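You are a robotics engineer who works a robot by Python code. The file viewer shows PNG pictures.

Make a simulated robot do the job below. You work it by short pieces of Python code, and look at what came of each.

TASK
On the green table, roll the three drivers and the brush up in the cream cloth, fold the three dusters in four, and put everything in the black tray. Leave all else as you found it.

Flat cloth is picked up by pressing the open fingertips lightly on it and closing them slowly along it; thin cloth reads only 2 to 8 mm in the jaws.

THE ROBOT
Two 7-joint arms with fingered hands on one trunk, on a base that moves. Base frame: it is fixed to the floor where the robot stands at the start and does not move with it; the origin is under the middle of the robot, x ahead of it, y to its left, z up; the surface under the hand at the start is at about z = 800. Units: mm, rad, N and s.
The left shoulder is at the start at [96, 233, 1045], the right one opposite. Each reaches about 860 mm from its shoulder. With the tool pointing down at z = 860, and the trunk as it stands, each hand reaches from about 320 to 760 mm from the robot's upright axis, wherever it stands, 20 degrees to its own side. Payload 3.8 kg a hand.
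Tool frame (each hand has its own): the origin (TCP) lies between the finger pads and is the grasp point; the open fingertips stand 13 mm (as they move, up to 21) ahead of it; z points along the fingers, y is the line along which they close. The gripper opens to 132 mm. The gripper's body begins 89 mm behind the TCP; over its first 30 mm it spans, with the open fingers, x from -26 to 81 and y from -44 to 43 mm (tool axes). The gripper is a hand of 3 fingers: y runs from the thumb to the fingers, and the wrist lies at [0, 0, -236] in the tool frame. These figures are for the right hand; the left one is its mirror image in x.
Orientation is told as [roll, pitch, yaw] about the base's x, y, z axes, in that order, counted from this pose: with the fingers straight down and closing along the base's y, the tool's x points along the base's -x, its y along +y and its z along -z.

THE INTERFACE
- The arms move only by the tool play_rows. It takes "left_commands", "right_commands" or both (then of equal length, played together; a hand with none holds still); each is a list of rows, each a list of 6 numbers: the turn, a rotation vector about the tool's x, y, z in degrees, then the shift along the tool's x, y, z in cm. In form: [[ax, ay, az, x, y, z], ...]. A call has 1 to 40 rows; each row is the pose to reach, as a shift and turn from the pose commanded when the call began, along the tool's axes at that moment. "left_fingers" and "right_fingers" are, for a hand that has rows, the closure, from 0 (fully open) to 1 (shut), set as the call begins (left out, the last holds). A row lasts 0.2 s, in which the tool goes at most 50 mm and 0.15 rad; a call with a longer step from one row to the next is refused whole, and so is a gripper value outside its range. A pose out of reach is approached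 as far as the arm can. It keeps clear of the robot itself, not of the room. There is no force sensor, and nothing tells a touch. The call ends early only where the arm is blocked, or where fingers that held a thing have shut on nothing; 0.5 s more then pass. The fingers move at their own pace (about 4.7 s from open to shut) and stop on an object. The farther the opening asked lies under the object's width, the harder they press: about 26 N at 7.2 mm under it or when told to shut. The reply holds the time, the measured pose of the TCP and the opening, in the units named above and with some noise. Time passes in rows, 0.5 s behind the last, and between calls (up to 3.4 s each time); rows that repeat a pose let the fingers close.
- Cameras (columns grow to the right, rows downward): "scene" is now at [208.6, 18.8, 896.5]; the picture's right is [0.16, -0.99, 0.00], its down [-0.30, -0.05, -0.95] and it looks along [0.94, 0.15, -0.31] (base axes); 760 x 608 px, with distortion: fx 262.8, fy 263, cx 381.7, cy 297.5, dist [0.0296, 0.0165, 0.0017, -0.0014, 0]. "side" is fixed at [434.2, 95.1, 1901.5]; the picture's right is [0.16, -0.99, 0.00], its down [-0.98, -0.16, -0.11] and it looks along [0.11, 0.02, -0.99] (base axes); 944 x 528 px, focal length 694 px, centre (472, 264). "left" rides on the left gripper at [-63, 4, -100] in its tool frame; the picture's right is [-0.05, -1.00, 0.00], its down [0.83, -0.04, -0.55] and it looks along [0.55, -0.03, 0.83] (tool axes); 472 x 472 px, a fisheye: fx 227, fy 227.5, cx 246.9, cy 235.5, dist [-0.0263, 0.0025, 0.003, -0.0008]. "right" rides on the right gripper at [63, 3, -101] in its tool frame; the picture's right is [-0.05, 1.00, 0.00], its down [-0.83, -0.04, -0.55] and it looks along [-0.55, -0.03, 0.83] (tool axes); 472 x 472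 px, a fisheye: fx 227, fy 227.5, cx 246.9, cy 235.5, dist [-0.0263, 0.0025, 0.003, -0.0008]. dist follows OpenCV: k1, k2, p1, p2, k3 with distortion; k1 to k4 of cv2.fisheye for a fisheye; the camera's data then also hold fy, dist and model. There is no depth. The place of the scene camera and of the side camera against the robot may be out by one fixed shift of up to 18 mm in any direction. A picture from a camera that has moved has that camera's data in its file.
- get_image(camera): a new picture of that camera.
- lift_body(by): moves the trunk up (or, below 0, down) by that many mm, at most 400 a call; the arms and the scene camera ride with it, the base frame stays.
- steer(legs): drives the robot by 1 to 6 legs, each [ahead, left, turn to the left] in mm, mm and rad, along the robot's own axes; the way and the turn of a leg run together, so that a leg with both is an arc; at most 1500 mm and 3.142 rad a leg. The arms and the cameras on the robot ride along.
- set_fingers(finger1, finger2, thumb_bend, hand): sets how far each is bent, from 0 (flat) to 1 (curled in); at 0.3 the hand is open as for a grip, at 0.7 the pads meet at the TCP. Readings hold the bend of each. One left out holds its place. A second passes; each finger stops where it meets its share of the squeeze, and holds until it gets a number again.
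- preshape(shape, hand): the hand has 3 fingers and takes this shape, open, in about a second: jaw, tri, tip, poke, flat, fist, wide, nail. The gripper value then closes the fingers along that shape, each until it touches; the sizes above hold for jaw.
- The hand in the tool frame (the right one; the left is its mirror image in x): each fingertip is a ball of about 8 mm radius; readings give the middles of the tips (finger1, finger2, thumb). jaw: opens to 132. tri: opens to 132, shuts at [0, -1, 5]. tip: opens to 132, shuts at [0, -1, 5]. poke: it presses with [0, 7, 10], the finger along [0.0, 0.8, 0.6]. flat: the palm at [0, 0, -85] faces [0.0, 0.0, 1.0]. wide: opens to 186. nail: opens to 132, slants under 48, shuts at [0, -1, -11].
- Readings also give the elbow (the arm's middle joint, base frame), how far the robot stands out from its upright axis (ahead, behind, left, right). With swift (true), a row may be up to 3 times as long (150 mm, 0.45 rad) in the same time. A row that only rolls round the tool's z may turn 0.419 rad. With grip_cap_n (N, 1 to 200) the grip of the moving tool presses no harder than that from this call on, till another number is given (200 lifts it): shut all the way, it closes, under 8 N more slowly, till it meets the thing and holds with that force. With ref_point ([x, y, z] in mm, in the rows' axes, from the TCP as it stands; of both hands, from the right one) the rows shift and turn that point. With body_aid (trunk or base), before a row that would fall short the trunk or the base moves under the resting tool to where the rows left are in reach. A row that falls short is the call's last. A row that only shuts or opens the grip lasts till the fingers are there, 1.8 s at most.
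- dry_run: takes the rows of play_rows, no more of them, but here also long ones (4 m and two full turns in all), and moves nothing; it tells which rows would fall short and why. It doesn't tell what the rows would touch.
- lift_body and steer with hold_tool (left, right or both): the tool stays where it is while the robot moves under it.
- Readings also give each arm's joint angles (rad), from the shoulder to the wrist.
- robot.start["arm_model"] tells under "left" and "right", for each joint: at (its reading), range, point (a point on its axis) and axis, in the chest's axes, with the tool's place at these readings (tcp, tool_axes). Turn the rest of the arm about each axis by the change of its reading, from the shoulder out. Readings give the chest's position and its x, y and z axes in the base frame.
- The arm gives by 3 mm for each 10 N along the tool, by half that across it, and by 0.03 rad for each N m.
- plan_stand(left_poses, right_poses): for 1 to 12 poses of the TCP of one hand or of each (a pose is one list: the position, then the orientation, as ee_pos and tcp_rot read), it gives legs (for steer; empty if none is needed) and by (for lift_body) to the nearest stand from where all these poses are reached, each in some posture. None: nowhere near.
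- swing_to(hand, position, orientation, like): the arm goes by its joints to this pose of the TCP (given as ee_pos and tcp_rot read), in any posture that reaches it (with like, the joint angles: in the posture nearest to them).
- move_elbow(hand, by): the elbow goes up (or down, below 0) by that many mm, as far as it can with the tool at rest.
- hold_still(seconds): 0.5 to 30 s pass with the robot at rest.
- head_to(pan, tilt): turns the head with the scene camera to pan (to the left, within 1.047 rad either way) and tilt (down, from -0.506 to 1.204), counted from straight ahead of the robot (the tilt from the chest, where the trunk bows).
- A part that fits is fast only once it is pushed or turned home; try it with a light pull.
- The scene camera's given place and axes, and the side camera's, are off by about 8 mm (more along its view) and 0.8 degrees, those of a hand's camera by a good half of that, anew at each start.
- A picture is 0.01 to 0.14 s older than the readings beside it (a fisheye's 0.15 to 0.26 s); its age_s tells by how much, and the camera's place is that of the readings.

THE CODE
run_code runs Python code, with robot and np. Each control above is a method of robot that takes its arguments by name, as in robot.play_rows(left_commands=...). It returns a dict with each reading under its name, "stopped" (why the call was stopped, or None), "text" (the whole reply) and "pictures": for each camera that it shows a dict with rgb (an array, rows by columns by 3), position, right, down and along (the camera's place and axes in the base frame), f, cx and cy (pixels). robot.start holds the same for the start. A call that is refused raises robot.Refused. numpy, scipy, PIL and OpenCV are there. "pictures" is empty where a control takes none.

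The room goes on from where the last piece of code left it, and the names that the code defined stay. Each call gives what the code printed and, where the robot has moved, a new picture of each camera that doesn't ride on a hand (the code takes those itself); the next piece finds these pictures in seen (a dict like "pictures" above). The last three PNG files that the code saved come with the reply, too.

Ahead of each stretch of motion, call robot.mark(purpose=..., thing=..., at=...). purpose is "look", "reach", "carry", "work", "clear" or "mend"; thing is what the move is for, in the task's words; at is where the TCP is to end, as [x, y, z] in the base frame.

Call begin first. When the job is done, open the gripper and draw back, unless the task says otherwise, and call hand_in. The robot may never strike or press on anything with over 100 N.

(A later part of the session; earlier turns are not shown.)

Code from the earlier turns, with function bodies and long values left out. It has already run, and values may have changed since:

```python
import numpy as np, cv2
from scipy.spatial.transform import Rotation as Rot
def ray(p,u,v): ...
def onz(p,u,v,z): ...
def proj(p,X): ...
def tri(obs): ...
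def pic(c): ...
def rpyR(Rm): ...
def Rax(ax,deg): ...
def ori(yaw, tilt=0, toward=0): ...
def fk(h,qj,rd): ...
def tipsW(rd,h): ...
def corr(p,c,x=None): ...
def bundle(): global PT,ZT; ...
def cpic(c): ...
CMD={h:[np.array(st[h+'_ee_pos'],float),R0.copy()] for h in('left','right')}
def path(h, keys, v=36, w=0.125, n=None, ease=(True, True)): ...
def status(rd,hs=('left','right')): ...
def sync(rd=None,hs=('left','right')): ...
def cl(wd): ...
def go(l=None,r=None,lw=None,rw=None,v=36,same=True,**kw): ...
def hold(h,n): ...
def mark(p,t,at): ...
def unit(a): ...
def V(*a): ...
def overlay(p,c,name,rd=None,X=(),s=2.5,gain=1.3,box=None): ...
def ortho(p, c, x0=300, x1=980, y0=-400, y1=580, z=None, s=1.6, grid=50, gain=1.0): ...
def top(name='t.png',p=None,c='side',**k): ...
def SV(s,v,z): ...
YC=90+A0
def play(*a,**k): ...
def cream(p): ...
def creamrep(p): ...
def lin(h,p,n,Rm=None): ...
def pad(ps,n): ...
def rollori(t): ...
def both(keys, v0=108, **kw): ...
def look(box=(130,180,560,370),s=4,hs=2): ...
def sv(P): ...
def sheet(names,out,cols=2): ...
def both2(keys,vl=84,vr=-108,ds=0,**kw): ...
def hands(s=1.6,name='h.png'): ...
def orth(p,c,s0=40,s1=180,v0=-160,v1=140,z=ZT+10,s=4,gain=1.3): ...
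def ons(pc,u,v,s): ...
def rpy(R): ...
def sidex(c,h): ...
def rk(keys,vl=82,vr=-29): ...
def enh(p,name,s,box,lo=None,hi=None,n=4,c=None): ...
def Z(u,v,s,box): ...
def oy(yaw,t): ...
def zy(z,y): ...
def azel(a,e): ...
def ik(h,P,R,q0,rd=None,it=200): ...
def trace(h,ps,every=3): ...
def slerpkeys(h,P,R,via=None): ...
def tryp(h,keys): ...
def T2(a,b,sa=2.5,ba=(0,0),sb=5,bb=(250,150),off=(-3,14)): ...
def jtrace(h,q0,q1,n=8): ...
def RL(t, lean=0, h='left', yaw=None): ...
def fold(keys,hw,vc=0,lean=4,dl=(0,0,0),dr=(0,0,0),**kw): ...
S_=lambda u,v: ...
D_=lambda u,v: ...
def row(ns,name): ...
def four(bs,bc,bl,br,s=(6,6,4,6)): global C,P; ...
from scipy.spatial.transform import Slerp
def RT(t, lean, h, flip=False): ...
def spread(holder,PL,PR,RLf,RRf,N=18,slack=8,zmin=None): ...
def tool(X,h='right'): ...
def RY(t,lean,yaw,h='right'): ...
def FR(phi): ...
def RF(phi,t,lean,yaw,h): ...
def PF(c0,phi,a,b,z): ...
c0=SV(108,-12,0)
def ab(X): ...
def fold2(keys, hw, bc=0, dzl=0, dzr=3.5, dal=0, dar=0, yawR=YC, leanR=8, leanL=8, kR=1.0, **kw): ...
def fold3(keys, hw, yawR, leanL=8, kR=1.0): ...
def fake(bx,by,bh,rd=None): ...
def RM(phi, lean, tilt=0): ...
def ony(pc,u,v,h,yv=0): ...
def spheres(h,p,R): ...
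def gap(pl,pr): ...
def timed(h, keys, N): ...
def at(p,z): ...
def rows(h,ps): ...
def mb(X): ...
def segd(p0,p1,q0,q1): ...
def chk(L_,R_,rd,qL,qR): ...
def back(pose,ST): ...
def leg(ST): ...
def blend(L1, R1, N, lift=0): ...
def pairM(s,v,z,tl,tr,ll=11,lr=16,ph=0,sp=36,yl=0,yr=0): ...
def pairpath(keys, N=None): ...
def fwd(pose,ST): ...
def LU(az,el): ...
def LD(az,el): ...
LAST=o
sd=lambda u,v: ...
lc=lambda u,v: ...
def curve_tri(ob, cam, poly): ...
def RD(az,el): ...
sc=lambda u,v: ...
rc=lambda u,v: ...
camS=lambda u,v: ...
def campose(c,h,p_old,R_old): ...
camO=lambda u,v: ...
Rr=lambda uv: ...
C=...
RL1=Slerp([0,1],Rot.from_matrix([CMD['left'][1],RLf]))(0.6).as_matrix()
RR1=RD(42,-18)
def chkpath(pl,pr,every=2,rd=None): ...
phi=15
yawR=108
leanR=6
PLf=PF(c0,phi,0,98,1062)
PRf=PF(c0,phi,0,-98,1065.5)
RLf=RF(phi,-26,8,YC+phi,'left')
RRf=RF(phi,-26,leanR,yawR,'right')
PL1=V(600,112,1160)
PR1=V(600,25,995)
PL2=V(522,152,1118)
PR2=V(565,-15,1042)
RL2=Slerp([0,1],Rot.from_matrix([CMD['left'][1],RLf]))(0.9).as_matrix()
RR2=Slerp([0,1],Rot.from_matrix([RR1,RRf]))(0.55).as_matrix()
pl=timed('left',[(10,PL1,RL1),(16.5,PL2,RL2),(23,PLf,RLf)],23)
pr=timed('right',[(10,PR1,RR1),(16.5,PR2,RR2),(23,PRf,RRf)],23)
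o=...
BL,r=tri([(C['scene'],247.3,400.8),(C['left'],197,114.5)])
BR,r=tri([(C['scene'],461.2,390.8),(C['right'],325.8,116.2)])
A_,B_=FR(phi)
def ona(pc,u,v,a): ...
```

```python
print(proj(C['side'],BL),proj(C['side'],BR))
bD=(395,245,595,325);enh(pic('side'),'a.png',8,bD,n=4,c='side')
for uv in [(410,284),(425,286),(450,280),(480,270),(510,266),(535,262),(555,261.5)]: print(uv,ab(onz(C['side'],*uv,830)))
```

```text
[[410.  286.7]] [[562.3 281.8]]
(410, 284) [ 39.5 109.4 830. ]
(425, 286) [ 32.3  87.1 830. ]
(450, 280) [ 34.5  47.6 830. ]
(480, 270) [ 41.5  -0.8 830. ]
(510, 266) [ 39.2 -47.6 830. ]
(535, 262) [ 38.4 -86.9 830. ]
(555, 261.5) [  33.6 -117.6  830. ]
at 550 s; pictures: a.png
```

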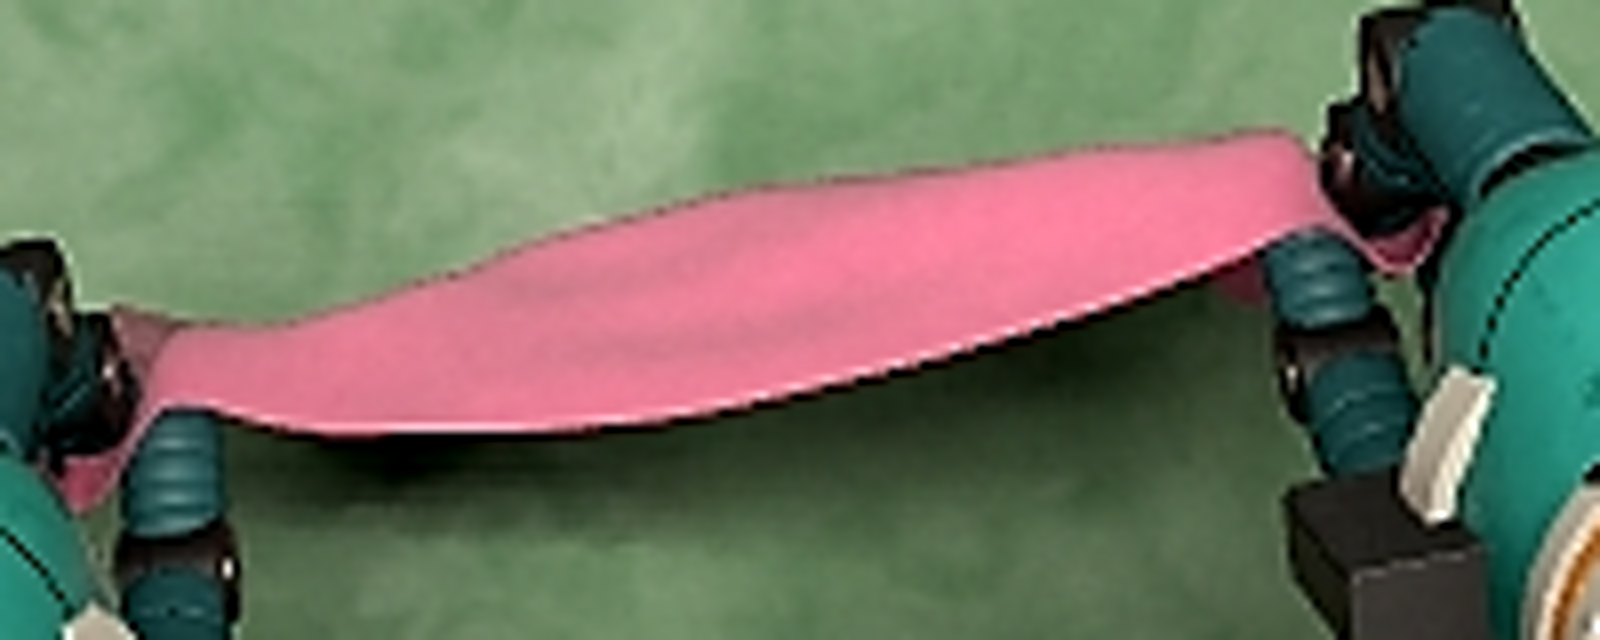

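```python
keys=[(12,1042,-26,13),(50,1028,-24,17),(92,1010,-21,18),(134,969,-17,20),(176,926,-12,18)]
pl,pr=fold2(keys,99.5,0,dzl=1,yawR=yawR,leanR=leanR);print(len(pl));chkpath(pl,pr,4)
o=play(pl,pr,dry=True)
if 'every row' in o['text']:
    mark('work','pink duster: lay its lower half down for the first fold',pr[-1][0])
    o=play(pl,pr)
    enh(pic('side'),'a.png',4,(350,120,610,340),n=3,c='side');enh(pic('scene'),'b.png',3,(200,230,520,470),n=3,c='scene')
```

```text
13
3 d 199 Lq4 2.03 q6 1.64 e 0.000 | Rq4 1.77 e 0.000 | arms 254 hands 139 q7 [ 1.6 -2.2] Rq6 -1.30
7 d 199 Lq4 1.81 q6 1.57 e 0.000 | Rq4 1.45 e 0.000 | arms 254 hands 139 q7 [ 1.4 -2.4] Rq6 -1.31
11 d 199 Lq4 1.55 q6 1.49 e 0.000 | Rq4 1.04 e 0.000 | arms 254 hands 139 q7 [ 1.2 -2.6] Rq6 -1.35
12 d 199 Lq4 1.50 q6 1.49 e 0.000 | Rq4 0.96 e 0.000 | arms 254 hands 139 q7 [ 1.1 -2.6] Rq6 -1.37
every row is in reach
left fingertips at the last pose, as now bent (base frame): [[635.0, 244.0, 921.0], [638.0, 220.0, 922.0], [644.0, 235.0, 924.0]]
right fingertips at the last pose, as now bent (base frame): [[707.0, 35.0, 923.0], [699.0, 57.0, 925.0], [709.0, 48.0, 927.0]]
left [638.1, 233.1, 926.9] err [ 0.3  0.  -0.1] [-0.1 -0.   0. ] w 0.0 tips [[-12.3, 0.0, 3.7], [11.8, 4.2, 6.0], [-0.1, -5.8, 4.0]] q [2.14, 1.1, -1.29, 1.5, -1.51, 1.49, 1.13]
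right [704.3, 45.4, 928.9] err [ 0.  -0.1 -0.6] [ 0.  -0.1  0.1] w 0.0 tips [[12.0, 1.9, 4.9], [-12.6, 0.9, 4.7], [0.3, -4.9, 4.6]] q [2.34, 0.68, -1.56, 0.96, 1.89, -1.38, -2.6]
at 560 s; pictures: scene, side, a.png, b.png
```

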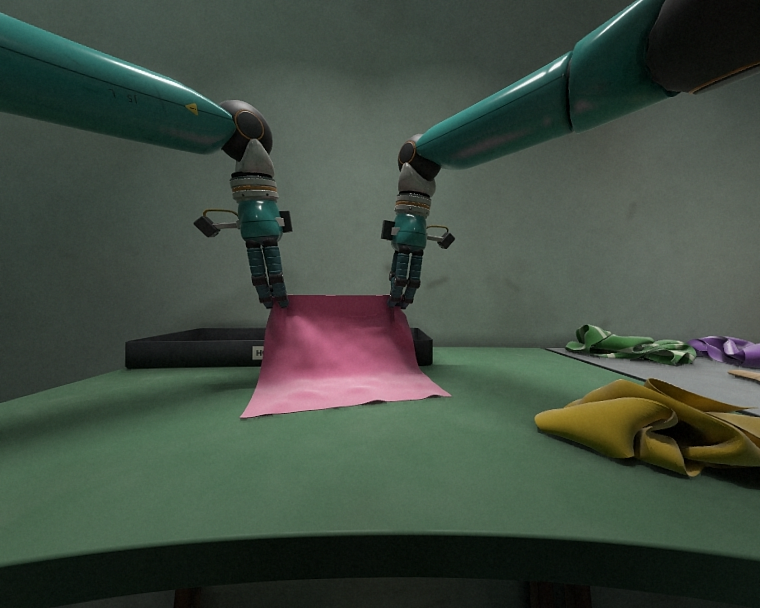

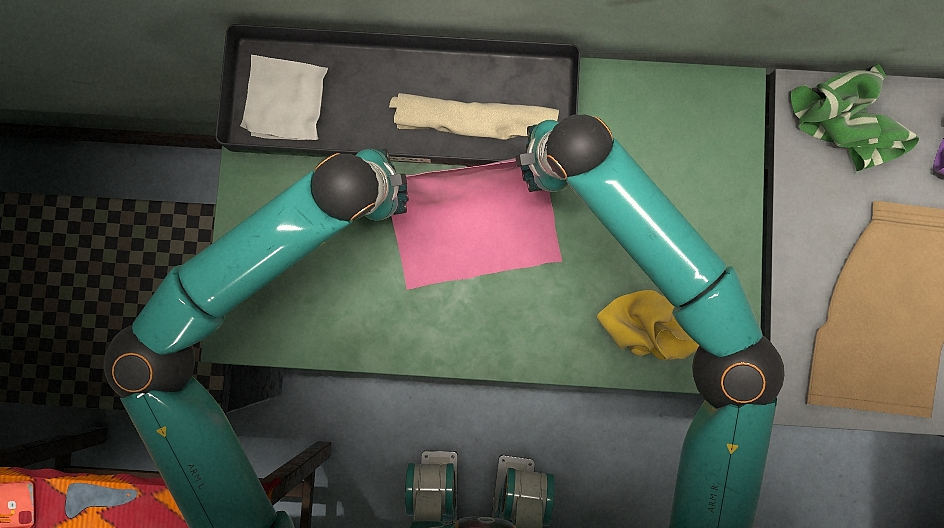

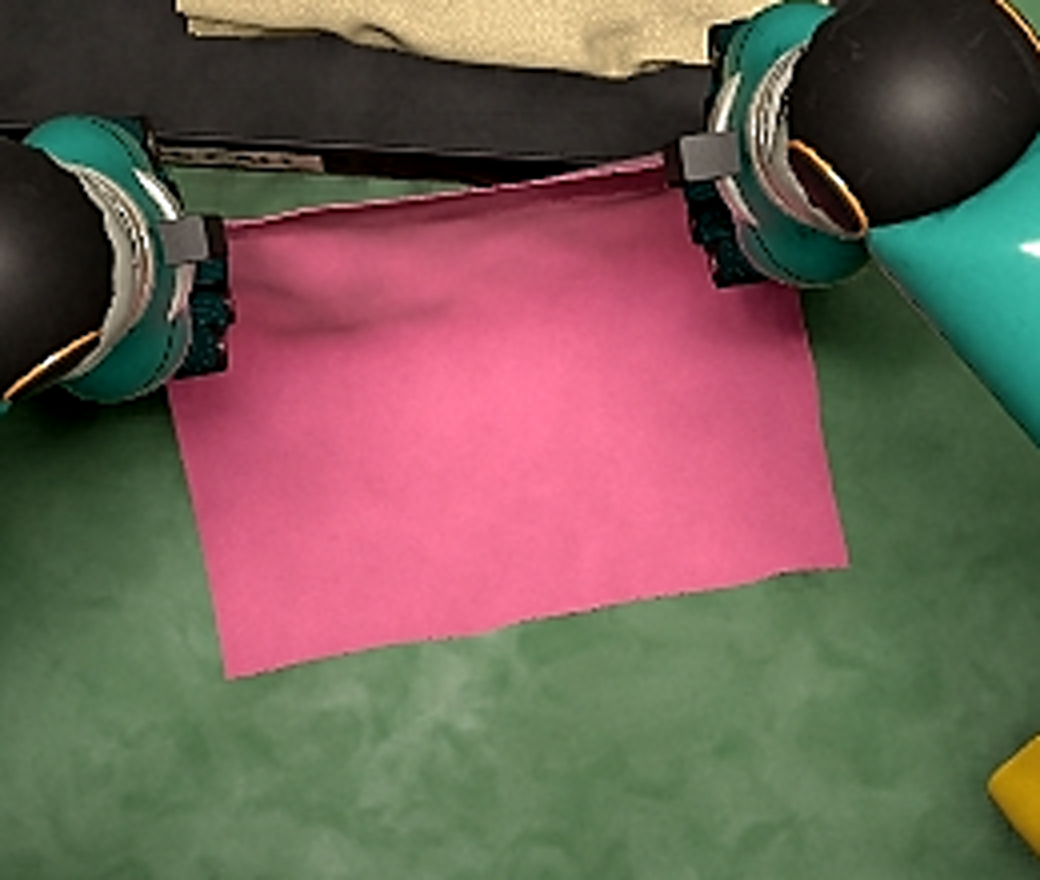

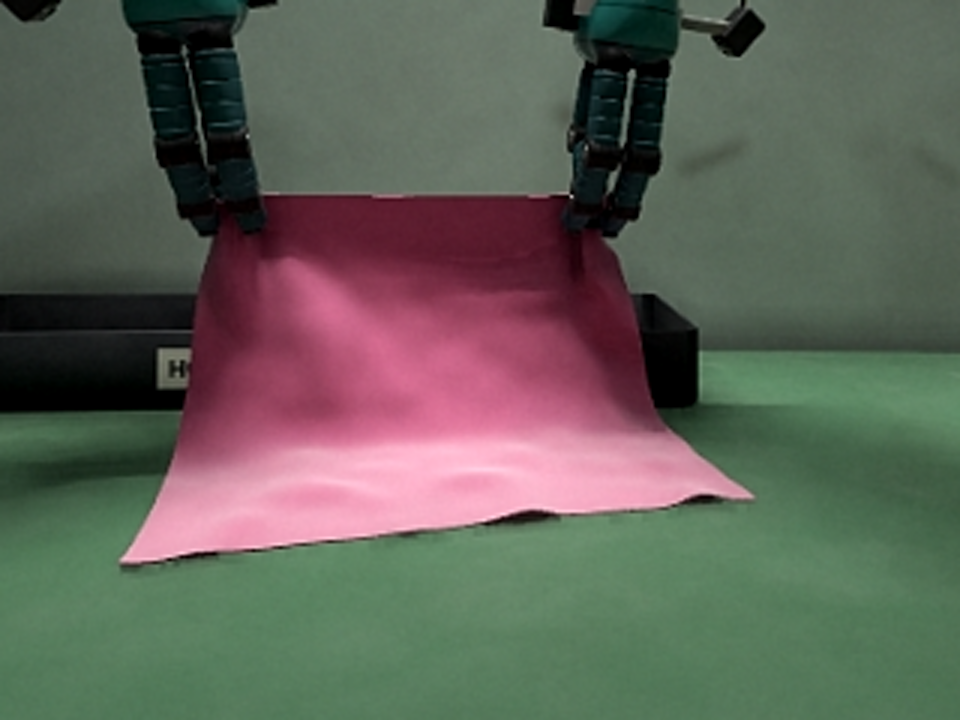

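```python
P={c:pic(c) for c in('scene','side','left','right')};C={c:corr(P[c],c) for c in P}
bD=(350,120,610,340)
for uv in [(226,680),(850,566),(170,385),(800,290),(540,620)]:
    u,v=Z(*uv,4,bD);print(uv,ab(onz(C['side'],u,v,806)),ab(onz(C['side'],u+2,v+1.2,806)))
for uv in [(120,564),(755,497)]:
    u,v=Z(*uv,3,(200,230));print('scene',ab(onz(C['scene'],u,v,806)))
hands(2)
```

```text
(226, 680) [ 34.1 118.6 806. ] [ 31.7 115.8 806. ]
(850, 566) [  34.3 -132.2  806. ] [  31.8 -134.9  806. ]
(170, 385) [154.2 120.5 806. ] [151.7 117.7 806. ]
(800, 290) [ 147. -134.  806.] [ 144.5 -136.8  806. ]
(540, 620) [ 35.2  -7.5 806. ] [ 32.8 -10.2 806. ]
scene [ 43.1 119.  806. ]
scene [  41.1 -135.9  806. ]
at 567 s; pictures: h.png
```

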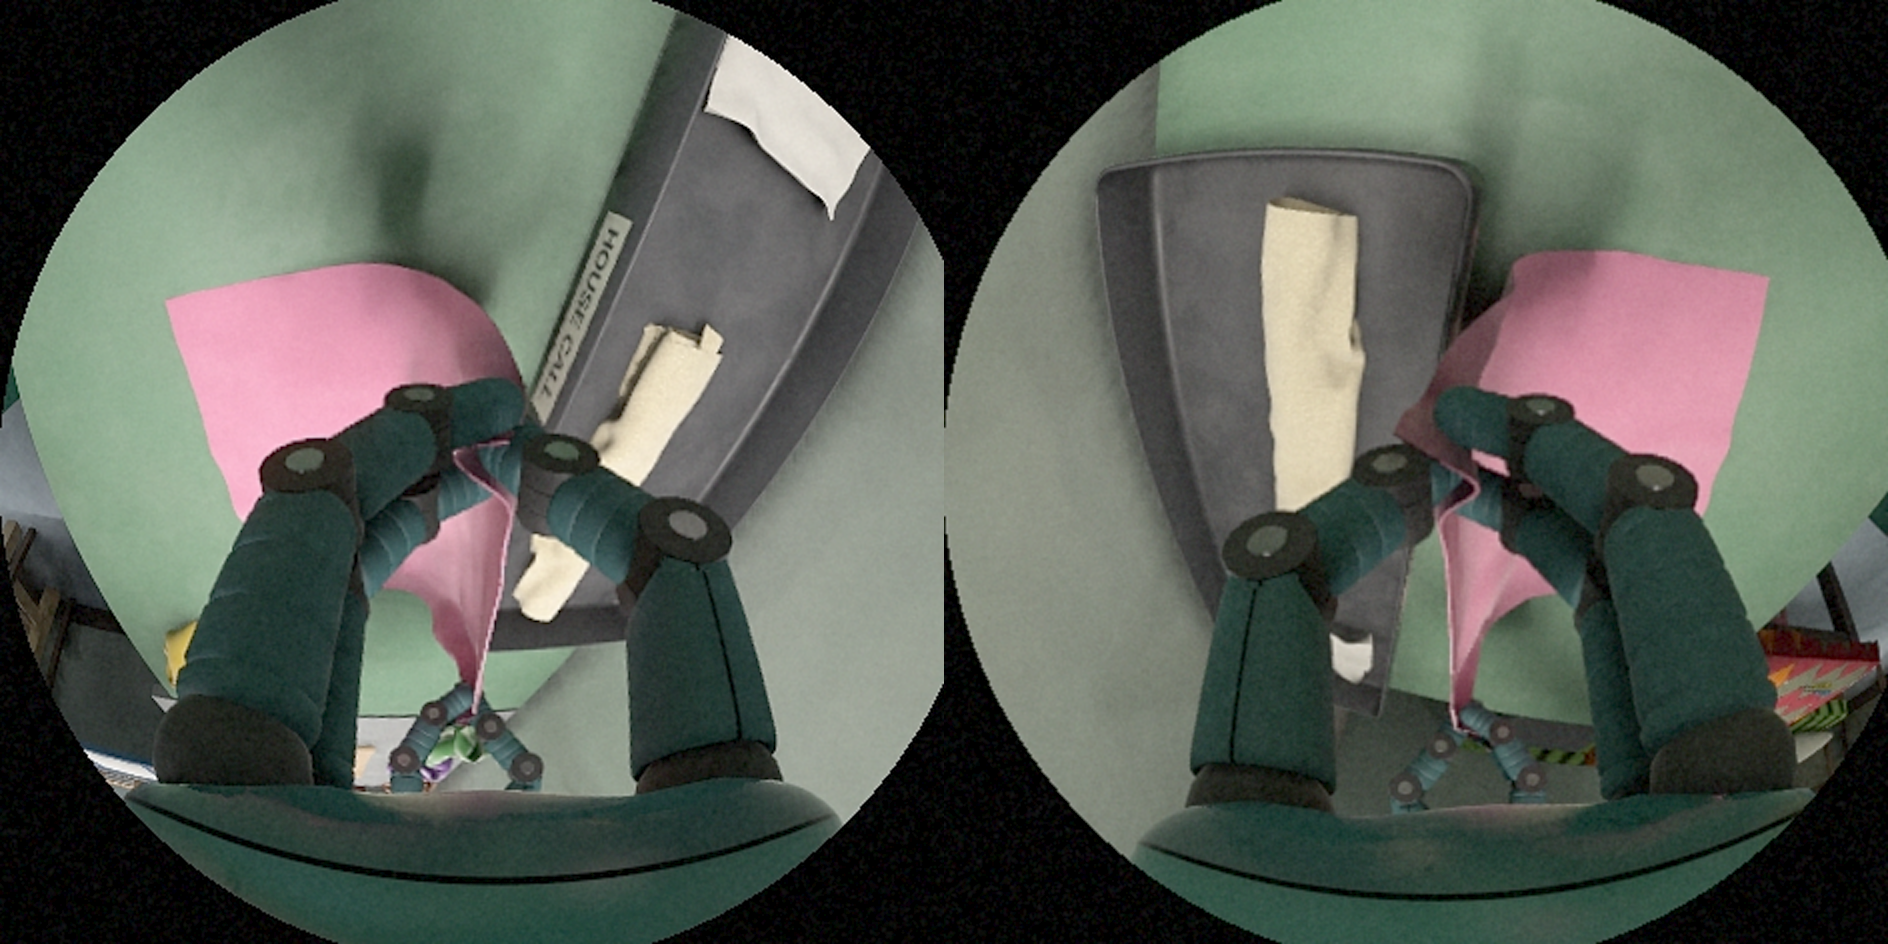

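```python
print('L',ab(onz(C['left'],166/2-.25,301/2-.25,806)),'R',ab(onz(C['right'],(1770-944)/2-.25,277/2-.25,806)))
print(tri([(C['left'],82.7,150.2),(C['scene'],*Z(120,564,3,(200,230)))]),tri([(C['right'],412.7,138.2),(C['scene'],*Z(755,497,3,(200,230)))]))
enh(P['left'],'a.png',8,(200,180,300,290),n=4,c='left');enh(P['right'],'b.png',8,(200,180,300,290),n=4,c='right')
```

```text
L [ 35.1 115.  806. ] R [  40.5 -131.1  806. ]
(array([500.6, 202.7, 808.9]), [0.8234633980431467, 0.8234633980431952]) (array([587.2, -31.4, 806.7]), [1.9743916418942158, 1.9743916418942324])
at 572 s; pictures: a.png, b.png
```

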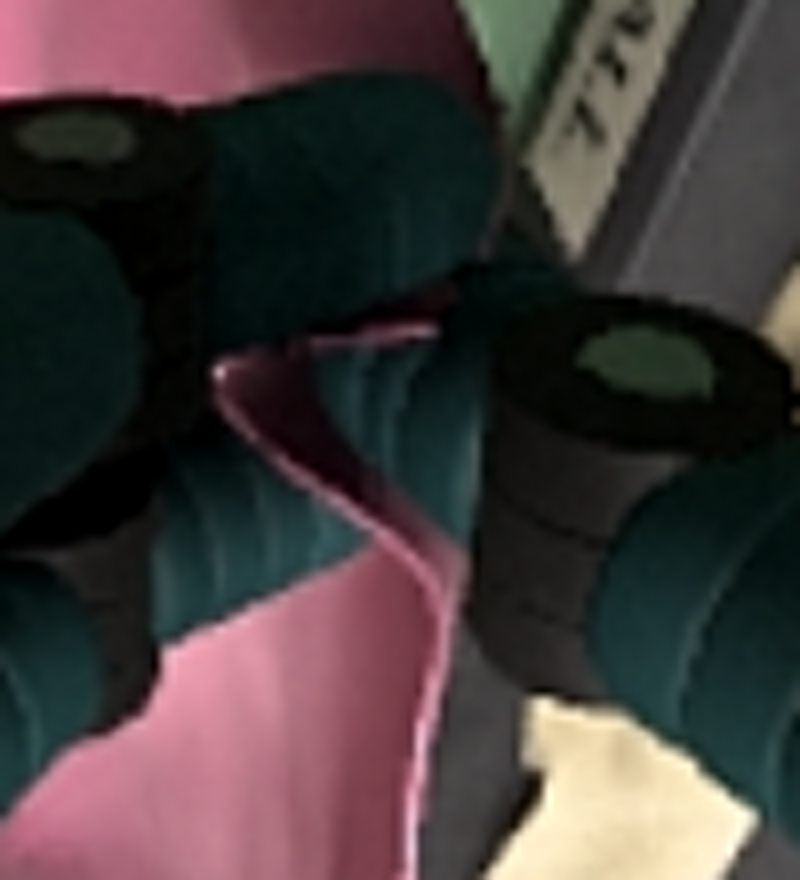

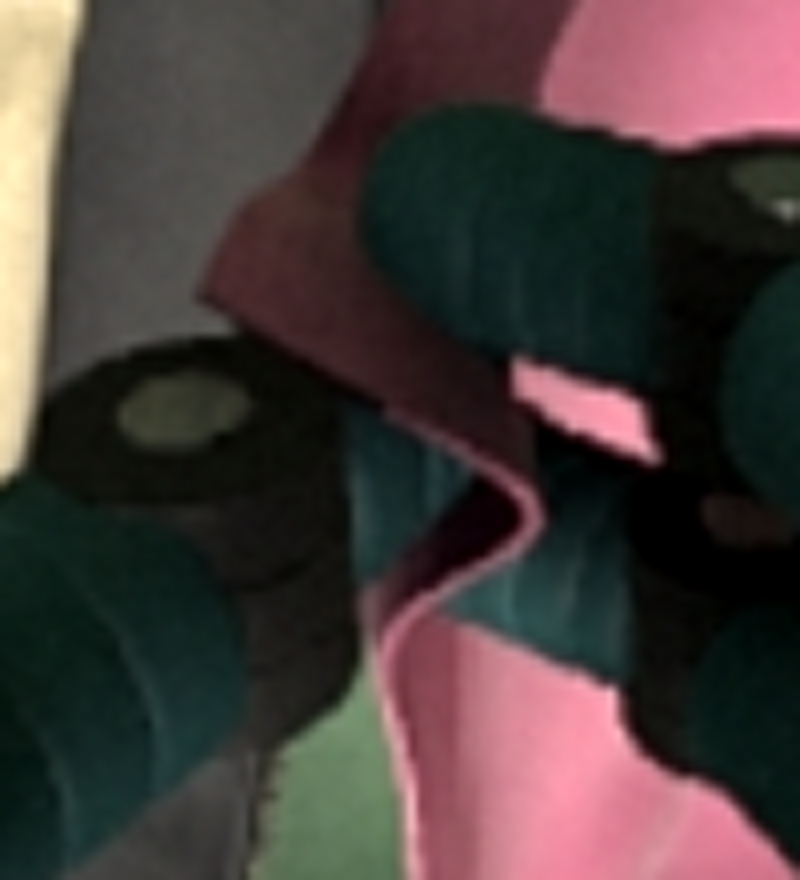

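```python
keys=[(150,925,-13,18,-1,0,1,6),(120,917,-18,20,-2,0,1,6),(90,899,-24,20,-3.5,-.5,1,7),(66,871,-30,18,-4.5,-1,.5,8),(53.5,843,-34,14,-5,-1,0,8),(50,828,-36,9,-5,-1,0,8)]
pl,pr=fold3(keys,100,yawR);print(len(pl));chkpath(pl,pr,4)
o=play(pl,pr,dry=True)
if 'every row' in o['text']:
    mark('work','pink duster: first fold',pr[-1][0])
    o=play(pl,pr)
    four((350,170,610,340),(200,280,520,470),(60,100,400,400),(80,100,420,400),s=(3.5,2.5,2.5,2.5))
```

```text
11
3 d 200 Lq4 1.98 q6 1.43 e 0.000 | Rq4 1.64 e 0.000 | arms 257 hands 141 q7 [ 1.5 -2.2] Rq6 -1.14
7 d 200 Lq4 2.29 q6 1.44 e 0.000 | Rq4 2.04 e 0.000 | arms 263 hands 144 q7 [ 1.8 -1.8] Rq6 -0.94
10 d 200 Lq4 2.36 q6 1.48 e 0.000 | Rq4 2.13 e 0.000 | arms 262 hands 144 q7 [ 1.9 -1.7] Rq6 -0.92
every row is in reach
left fingertips at the last pose, as now bent (base frame): [[519.0, 198.0, 823.0], [523.0, 174.0, 821.0], [526.0, 188.0, 828.0]]
right fingertips at the last pose, as now bent (base frame): [[594.0, -11.0, 825.0], [585.0, 11.0, 828.0], [594.0, 1.0, 831.0]]
left [520.1, 186.2, 827.4] err [ 0.5 -0.3 -0.6] [ 0.   0.2 -0.1] w 0.0 tips [[-12.3, 0.0, 3.7], [11.8, 4.2, 6.0], [-0.3, -4.3, 4.3]] q [1.98, 1.15, -1.44, 2.35, -2.23, 1.49, 1.94]
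right [587.4, -1.1, 831.2] err [-0.9  0.3 -0.3] [-0.1  0.1 -0.1] w 0.0 tips [[12.0, 1.9, 4.9], [-12.0, 2.4, 6.1], [-0.2, -3.8, 4.3]] q [2.22, 1.15, -1.72, 2.13, 1.02, -0.92, -1.68]
at 579 s; pictures: scene, side, a.png, b.png
```

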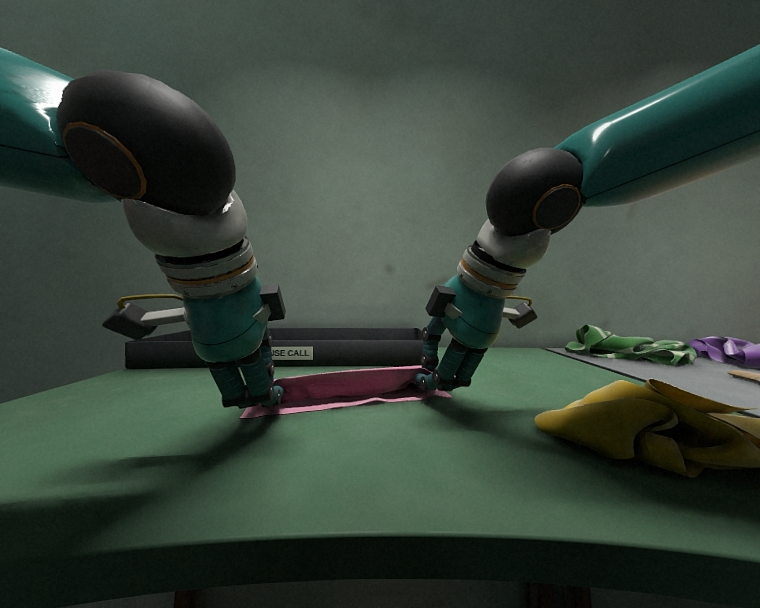

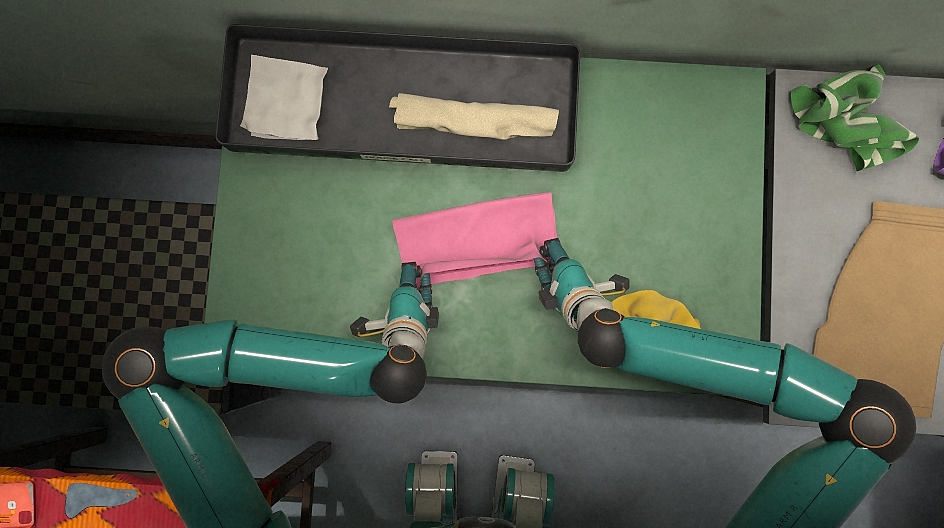

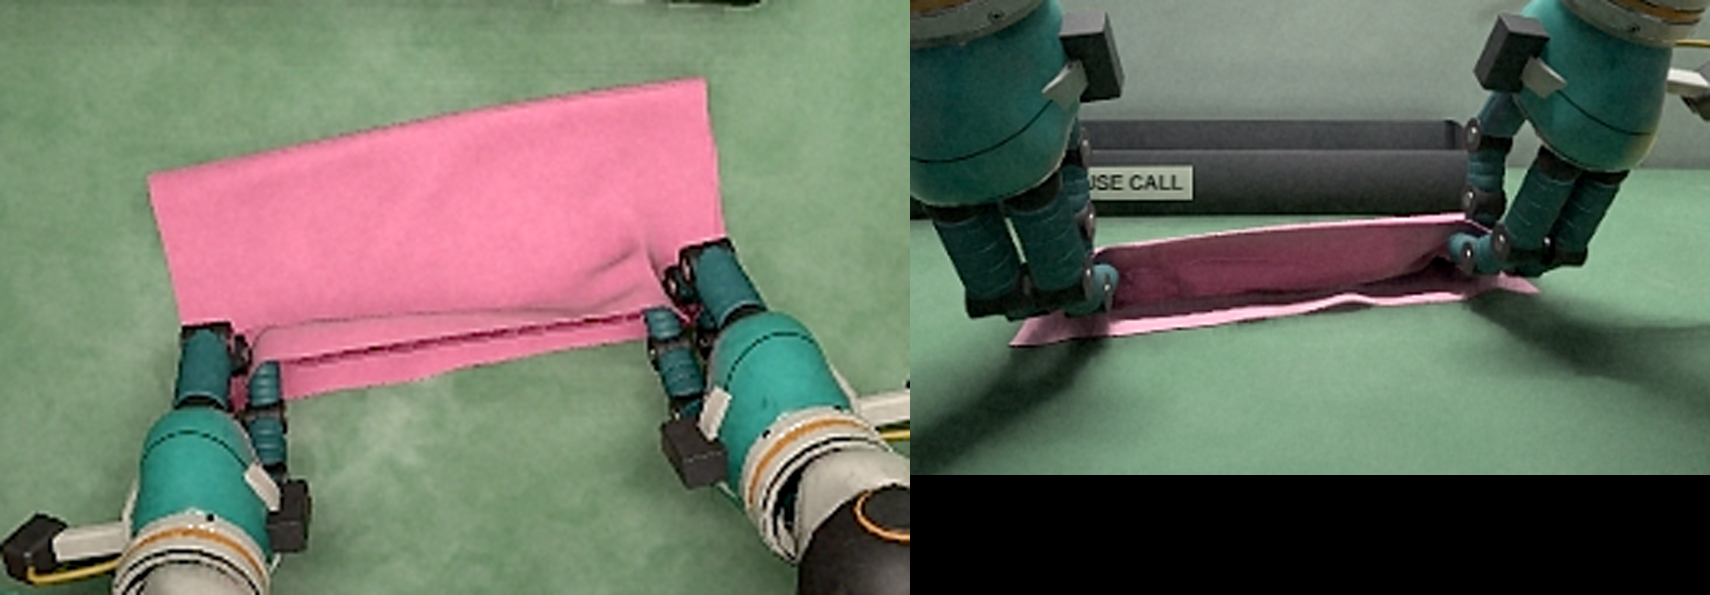

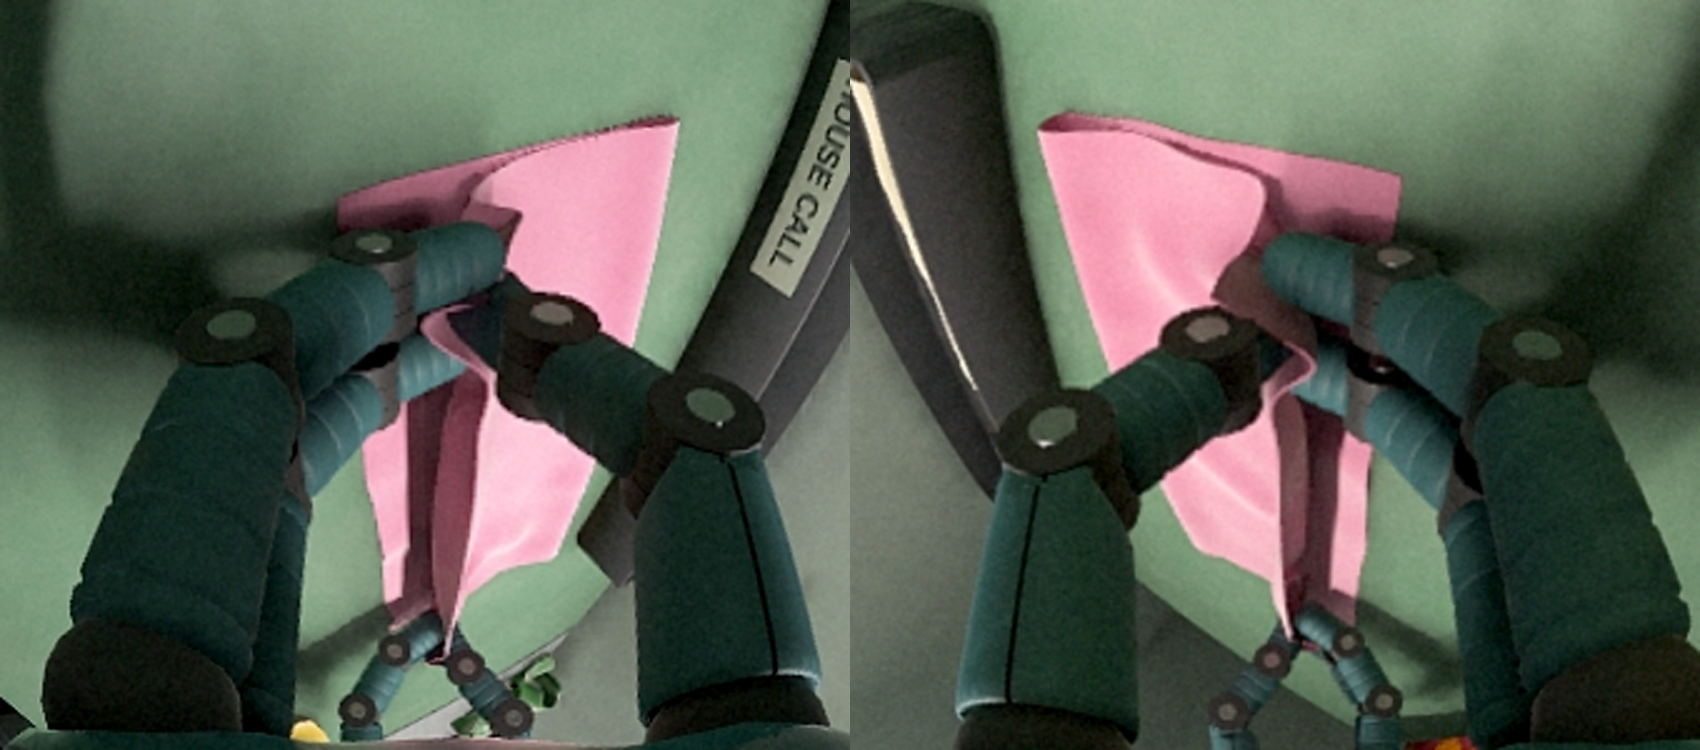

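```python
bD=(350,170)
for uv in [(148,176),(430,118),(705,79),(300,397),(640,338),(290,360),(640,309)]:
    u,v=Z(*uv,3.5,bD);print(uv,ab(onz(C['side'],u,v,809)),ab(onz(C['side'],u,v,838)))
print('L crease',ab(onz(C['left'],*Z(680,120,2.5,(60,100)),809)),'L corner',ab(onz(C['left'],*Z(338,200,2.5,(60,100)),806)))
print('R crease',ab(onz(C['right'],*Z(1038-850,128,2.5,(80,100)),809)),'R corner',ab(onz(C['right'],*Z(1402-850,175,2.5,(80,100)),806)))
```

```text
(148, 176) [147.2 121.7 809. ] [141.7 119.3 838. ]
(430, 118) [150.6  -9.1 809. ] [145.  -8. 838.]
(705, 79) [ 145.8 -135.8  809. ] [ 140.4 -131.3  838. ]
(300, 397) [ 35.7  71.4 809. ] [ 33.2  70.4 838. ]
(640, 338) [ 34.5 -84.1 809. ] [ 32. -81. 838.]
(290, 360) [ 53.   72.9 809. ] [ 50.   71.8 838. ]
(640, 309) [ 47.4 -86.6 809. ] [ 44.5 -83.4 838. ]
L crease [142.  120.1 809. ] L corner [ 32.7 116.5 806. ]
R crease [ 171.3 -127.9  809. ] R corner [  40.  -131.6  806. ]
at 579 s; pictures: none, as the robot has not moved
```

```python
def rel(h,lift=(45,85)):
    p,R=CMD[h];return timed(h,[(3,p-1.5*R[:,2],R),(6,p-16*R[:,2]+V(0,0,2),R),(10,p-70*R[:,2]+V(0,0,22),R)],10)
pl,pr=rel('left'),rel('right');chkpath(pl,pr,5)
mark('clear','pink duster',pr[-1][0])
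o=play(pl,pr,lw=24,rw=24)
```

```text
4 d 203 Lq4 2.38 q6 1.51 e 0.000 | Rq4 2.15 e 0.000 | arms 265 hands 147 q7 [ 1.9 -1.7] Rq6 -0.92
9 d 220 Lq4 2.48 q6 1.61 e 0.000 | Rq4 2.27 e 0.000 | arms 282 hands 164 q7 [ 2.  -1.8] Rq6 -1.00
left [478.0, 182.5, 905.5] err [ 0.   0.5 -0.6] [ 0.   0.2 -0.1] w 25.0 tips [[-11.8, 20.3, 4.9], [12.0, 19.7, 5.3], [0.3, -20.9, 4.1]] q [2.17, 1.2, -1.33, 2.48, -1.96, 1.6, 1.98]
right [552.8, -23.9, 909.3] err [-0.3  0.3 -0.3] [-0.1  0.1  0. ] w 24.8 tips [[12.3, 20.4, 5.4], [-12.1, 20.1, 5.1], [-0.4, -20.8, 3.9]] q [2.4, 1.3, -1.68, 2.27, 1.25, -1.0, -1.76]
at 583 s; pictures: scene, side
```

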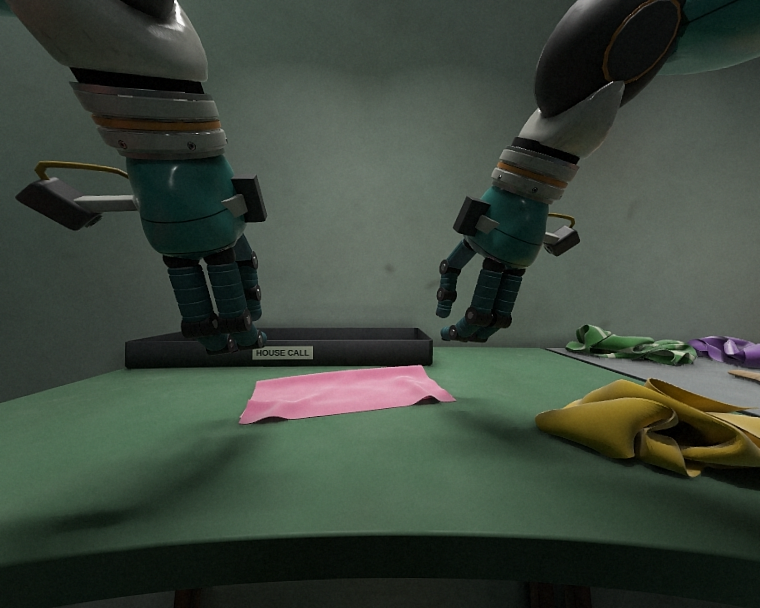

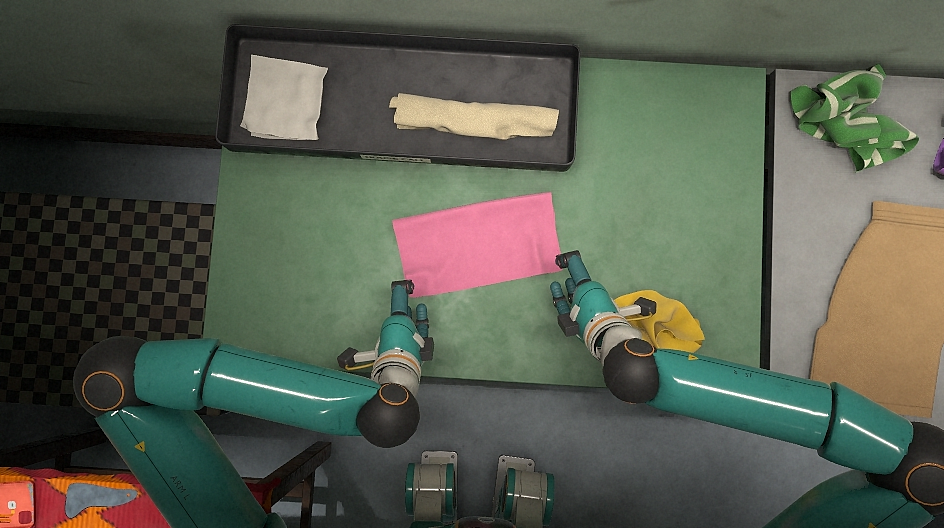

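```python
four((370,170,590,320),(200,320,520,450),(60,60,400,360),(80,60,420,360),s=(4.5,2.5,2.5,2.5))
```

```text
at 583 s; pictures: a.png, b.png
```

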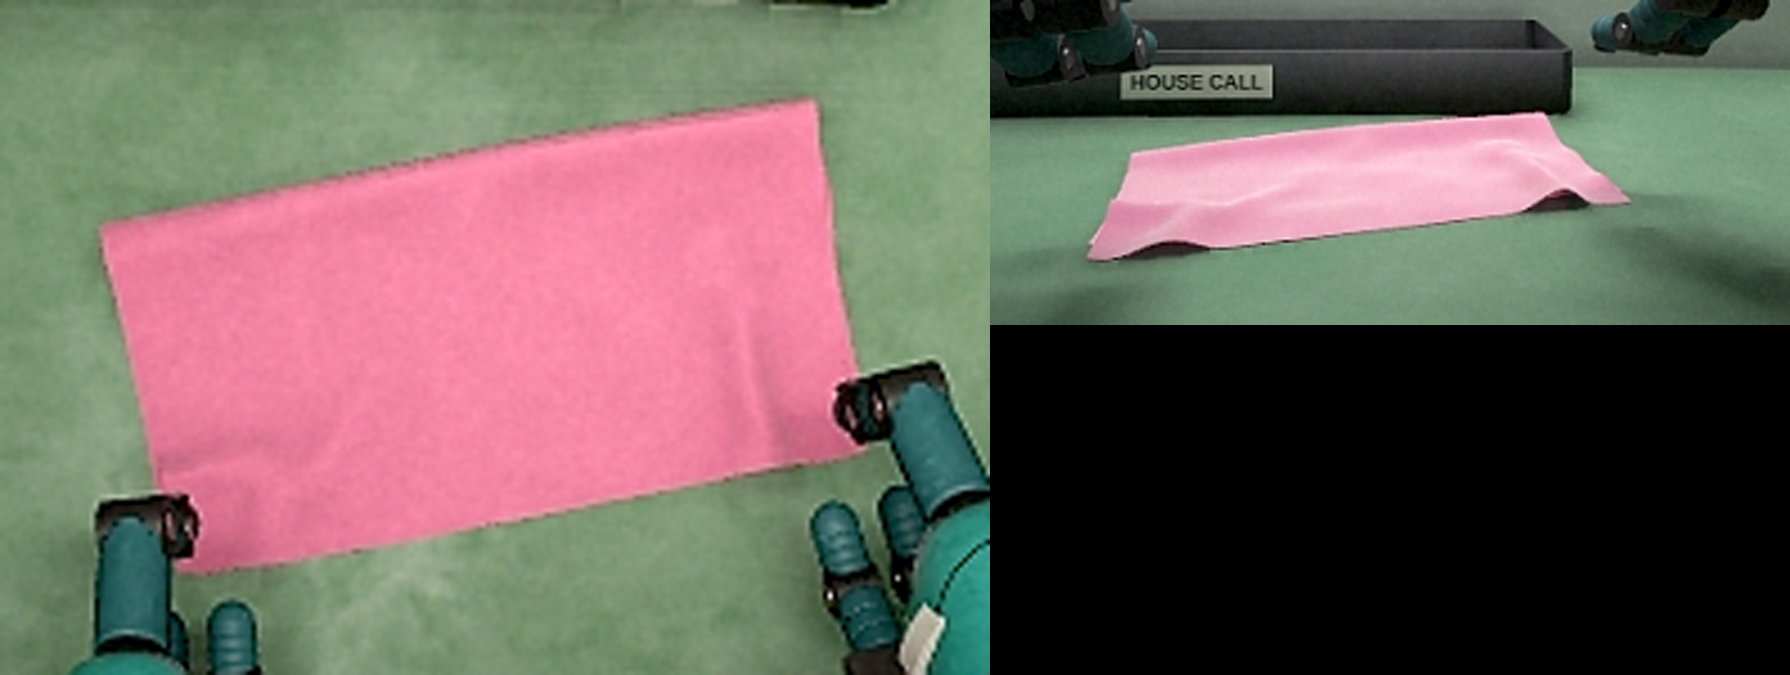

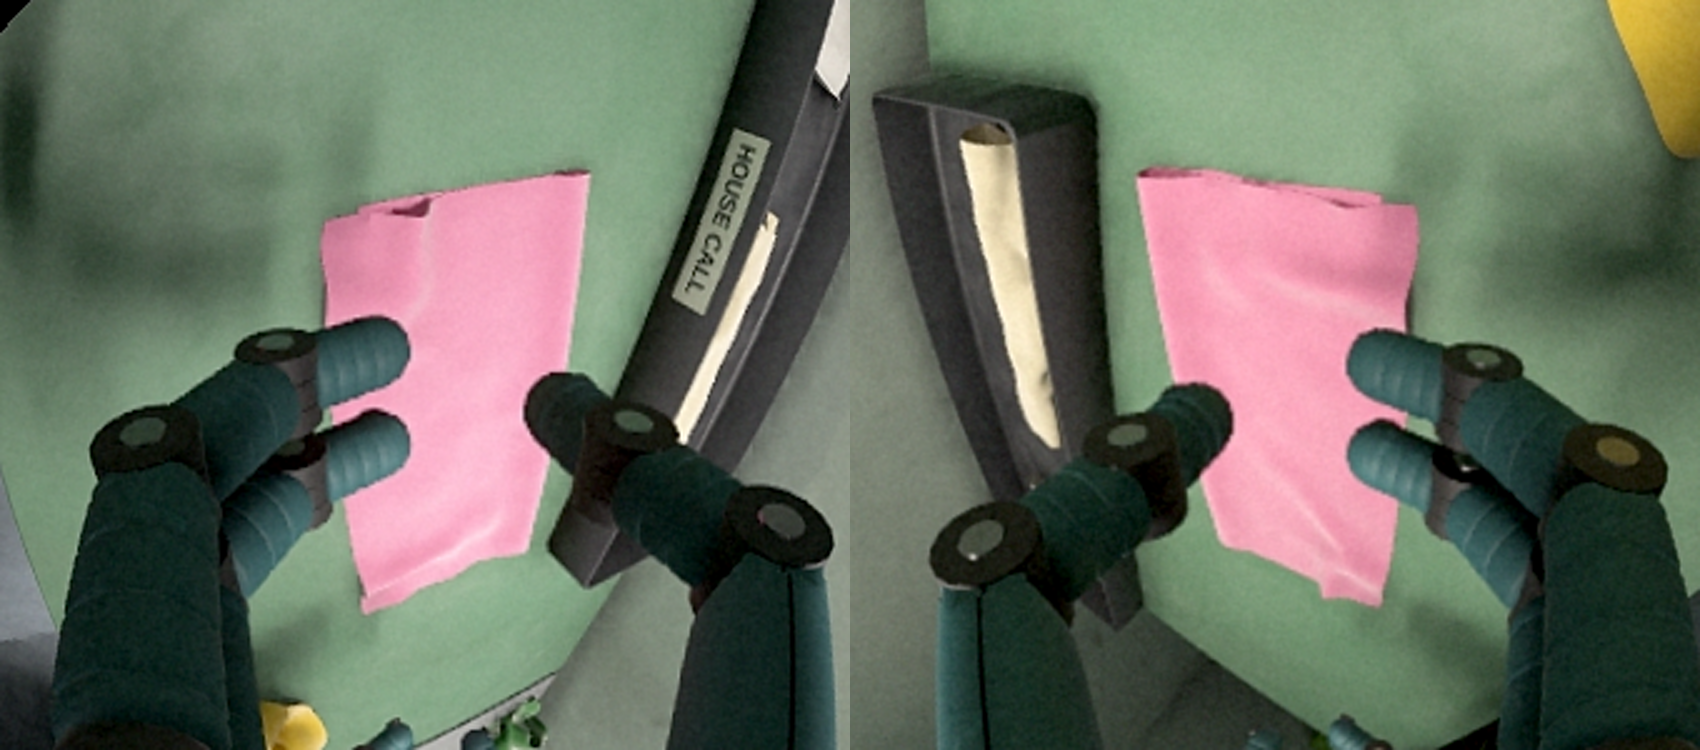

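```python
bD=(370,170);cs=[]
for uv in [(100,227),(817,97),(868,450),(176,575)]:
    cs.append(ab(onz(C['side'],*Z(*uv,4.5,bD),809)));print(uv,cs[-1])
print('L',[ab(onz(C['left'],*Z(*uv,2.5,(60,60)),808)) for uv in [(590,173),(325,222),(356,207),(528,552),(364,614)]])
print('R',[ab(onz(C['right'],*Z(uv[0]-850,uv[1],2.5,(80,60)),808)) for uv in [(1138,175),(1416,207),(1381,195),(1224,544),(1382,605)]])
bm=-6.5
HL=(PF(c0,phi,126,bm,850),RM(phi,-7));HR=(PF(c0,phi,55,bm,853.5),RM(phi,7))
def sl(a,b,t): return Slerp([0,1],Rot.from_matrix([a,b]))(t).as_matrix()
pl=timed('left',[(8,PF(c0,phi,100,62,905),sl(CMD['left'][1],HL[1],.55)),(13.5,PF(c0,phi,130,bm+4,878),sl(CMD['left'][1],HL[1],.97)),(16,*HL)],16)
pr=timed('right',[(8,PF(c0,phi,28,-68,905),sl(CMD['right'][1],HR[1],.55)),(13.5,PF(c0,phi,50,bm-4,880),sl(CMD['right'][1],HR[1],.97)),(16,*HR)],16)
chkpath(pl,pr,2);o=play(pl,pr,dry=True)
```

```text
(100, 227) [147.1 121.9 809. ]
(817, 97) [ 147.5 -136.3  809. ]
(868, 450) [  20.7 -129.7  809. ]
(176, 575) [ 21.1 116.4 809. ]
L [array([145.1, 119.5, 808. ]), array([ 20.1, 115.2, 808. ]), array([ 31.7, 118.3, 808. ]), array([ 151.8, -154.2,  808. ]), array([  17.1, -121.5,  808. ])]
R [array([ 166. , -130.2,  808. ]), array([  27.8, -130.2,  808. ]), array([  41.1, -132.4,  808. ]), array([158.1, 137.6, 808. ]), array([ 27.7, 112.2, 808. ])]
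TOO FAST left 17 0.156
TOO FAST right 15 0.155
1 d 203 Lq4 2.35 q6 1.45 e 0.000 | Rq4 2.22 e 0.000 | arms 264 hands 147 q7 [ 1.6 -1.5] Rq6 -1.08
3 d 185 Lq4 2.18 q6 1.35 e 0.000 | Rq4 2.15 e 0.000 | arms 245 hands 130 q7 [ 1.2 -1.3] Rq6 -1.16
5 d 166 Lq4 2.00 q6 1.33 e 0.000 | Rq4 2.06 e 0.000 | arms 225 hands 112 q7 [ 0.9 -1.2] Rq6 -1.23
7 d 149 Lq4 1.79 q6 1.37 e 0.000 | Rq4 1.94 e 0.000 | arms 205 hands 95 q7 [ 0.5 -1. ] Rq6 -1.28
9 d 117 Lq4 1.51 q6 1.48 e 0.000 | Rq4 1.79 e 0.000 | arms 172 hands 64 q7 [ 0.1 -0.8] Rq6 -1.32
11 d 88 Lq4 1.18 q6 1.61 e 0.000 | Rq4 1.63 e 0.000 | arms 140 hands 30 q7 [-0.3 -0.6] Rq6 -1.35
13 d 79 Lq4 1.02 q6 1.66 e 0.000 | Rq4 1.55 e 0.000 | arms 117 hands 19 q7 [-0.4 -0.5] Rq6 -1.34
15 d 71 Lq4 1.02 q6 1.64 e 0.000 | Rq4 1.53 e 0.000 | arms 107 hands 11 q7 [-0.5 -0.5] Rq6 -1.31
every row is in reach
left fingertips at the last pose, as now bent (base frame): [[630.0, 139.0, 843.0], [608.0, 131.0, 846.0], [633.0, 97.0, 846.0]]
right fingertips at the last pose, as now bent (base frame): [[542.0, 108.0, 847.0], [564.0, 116.0, 850.0], [566.0, 73.0, 850.0]]
at 583 s; pictures: scene, side
```

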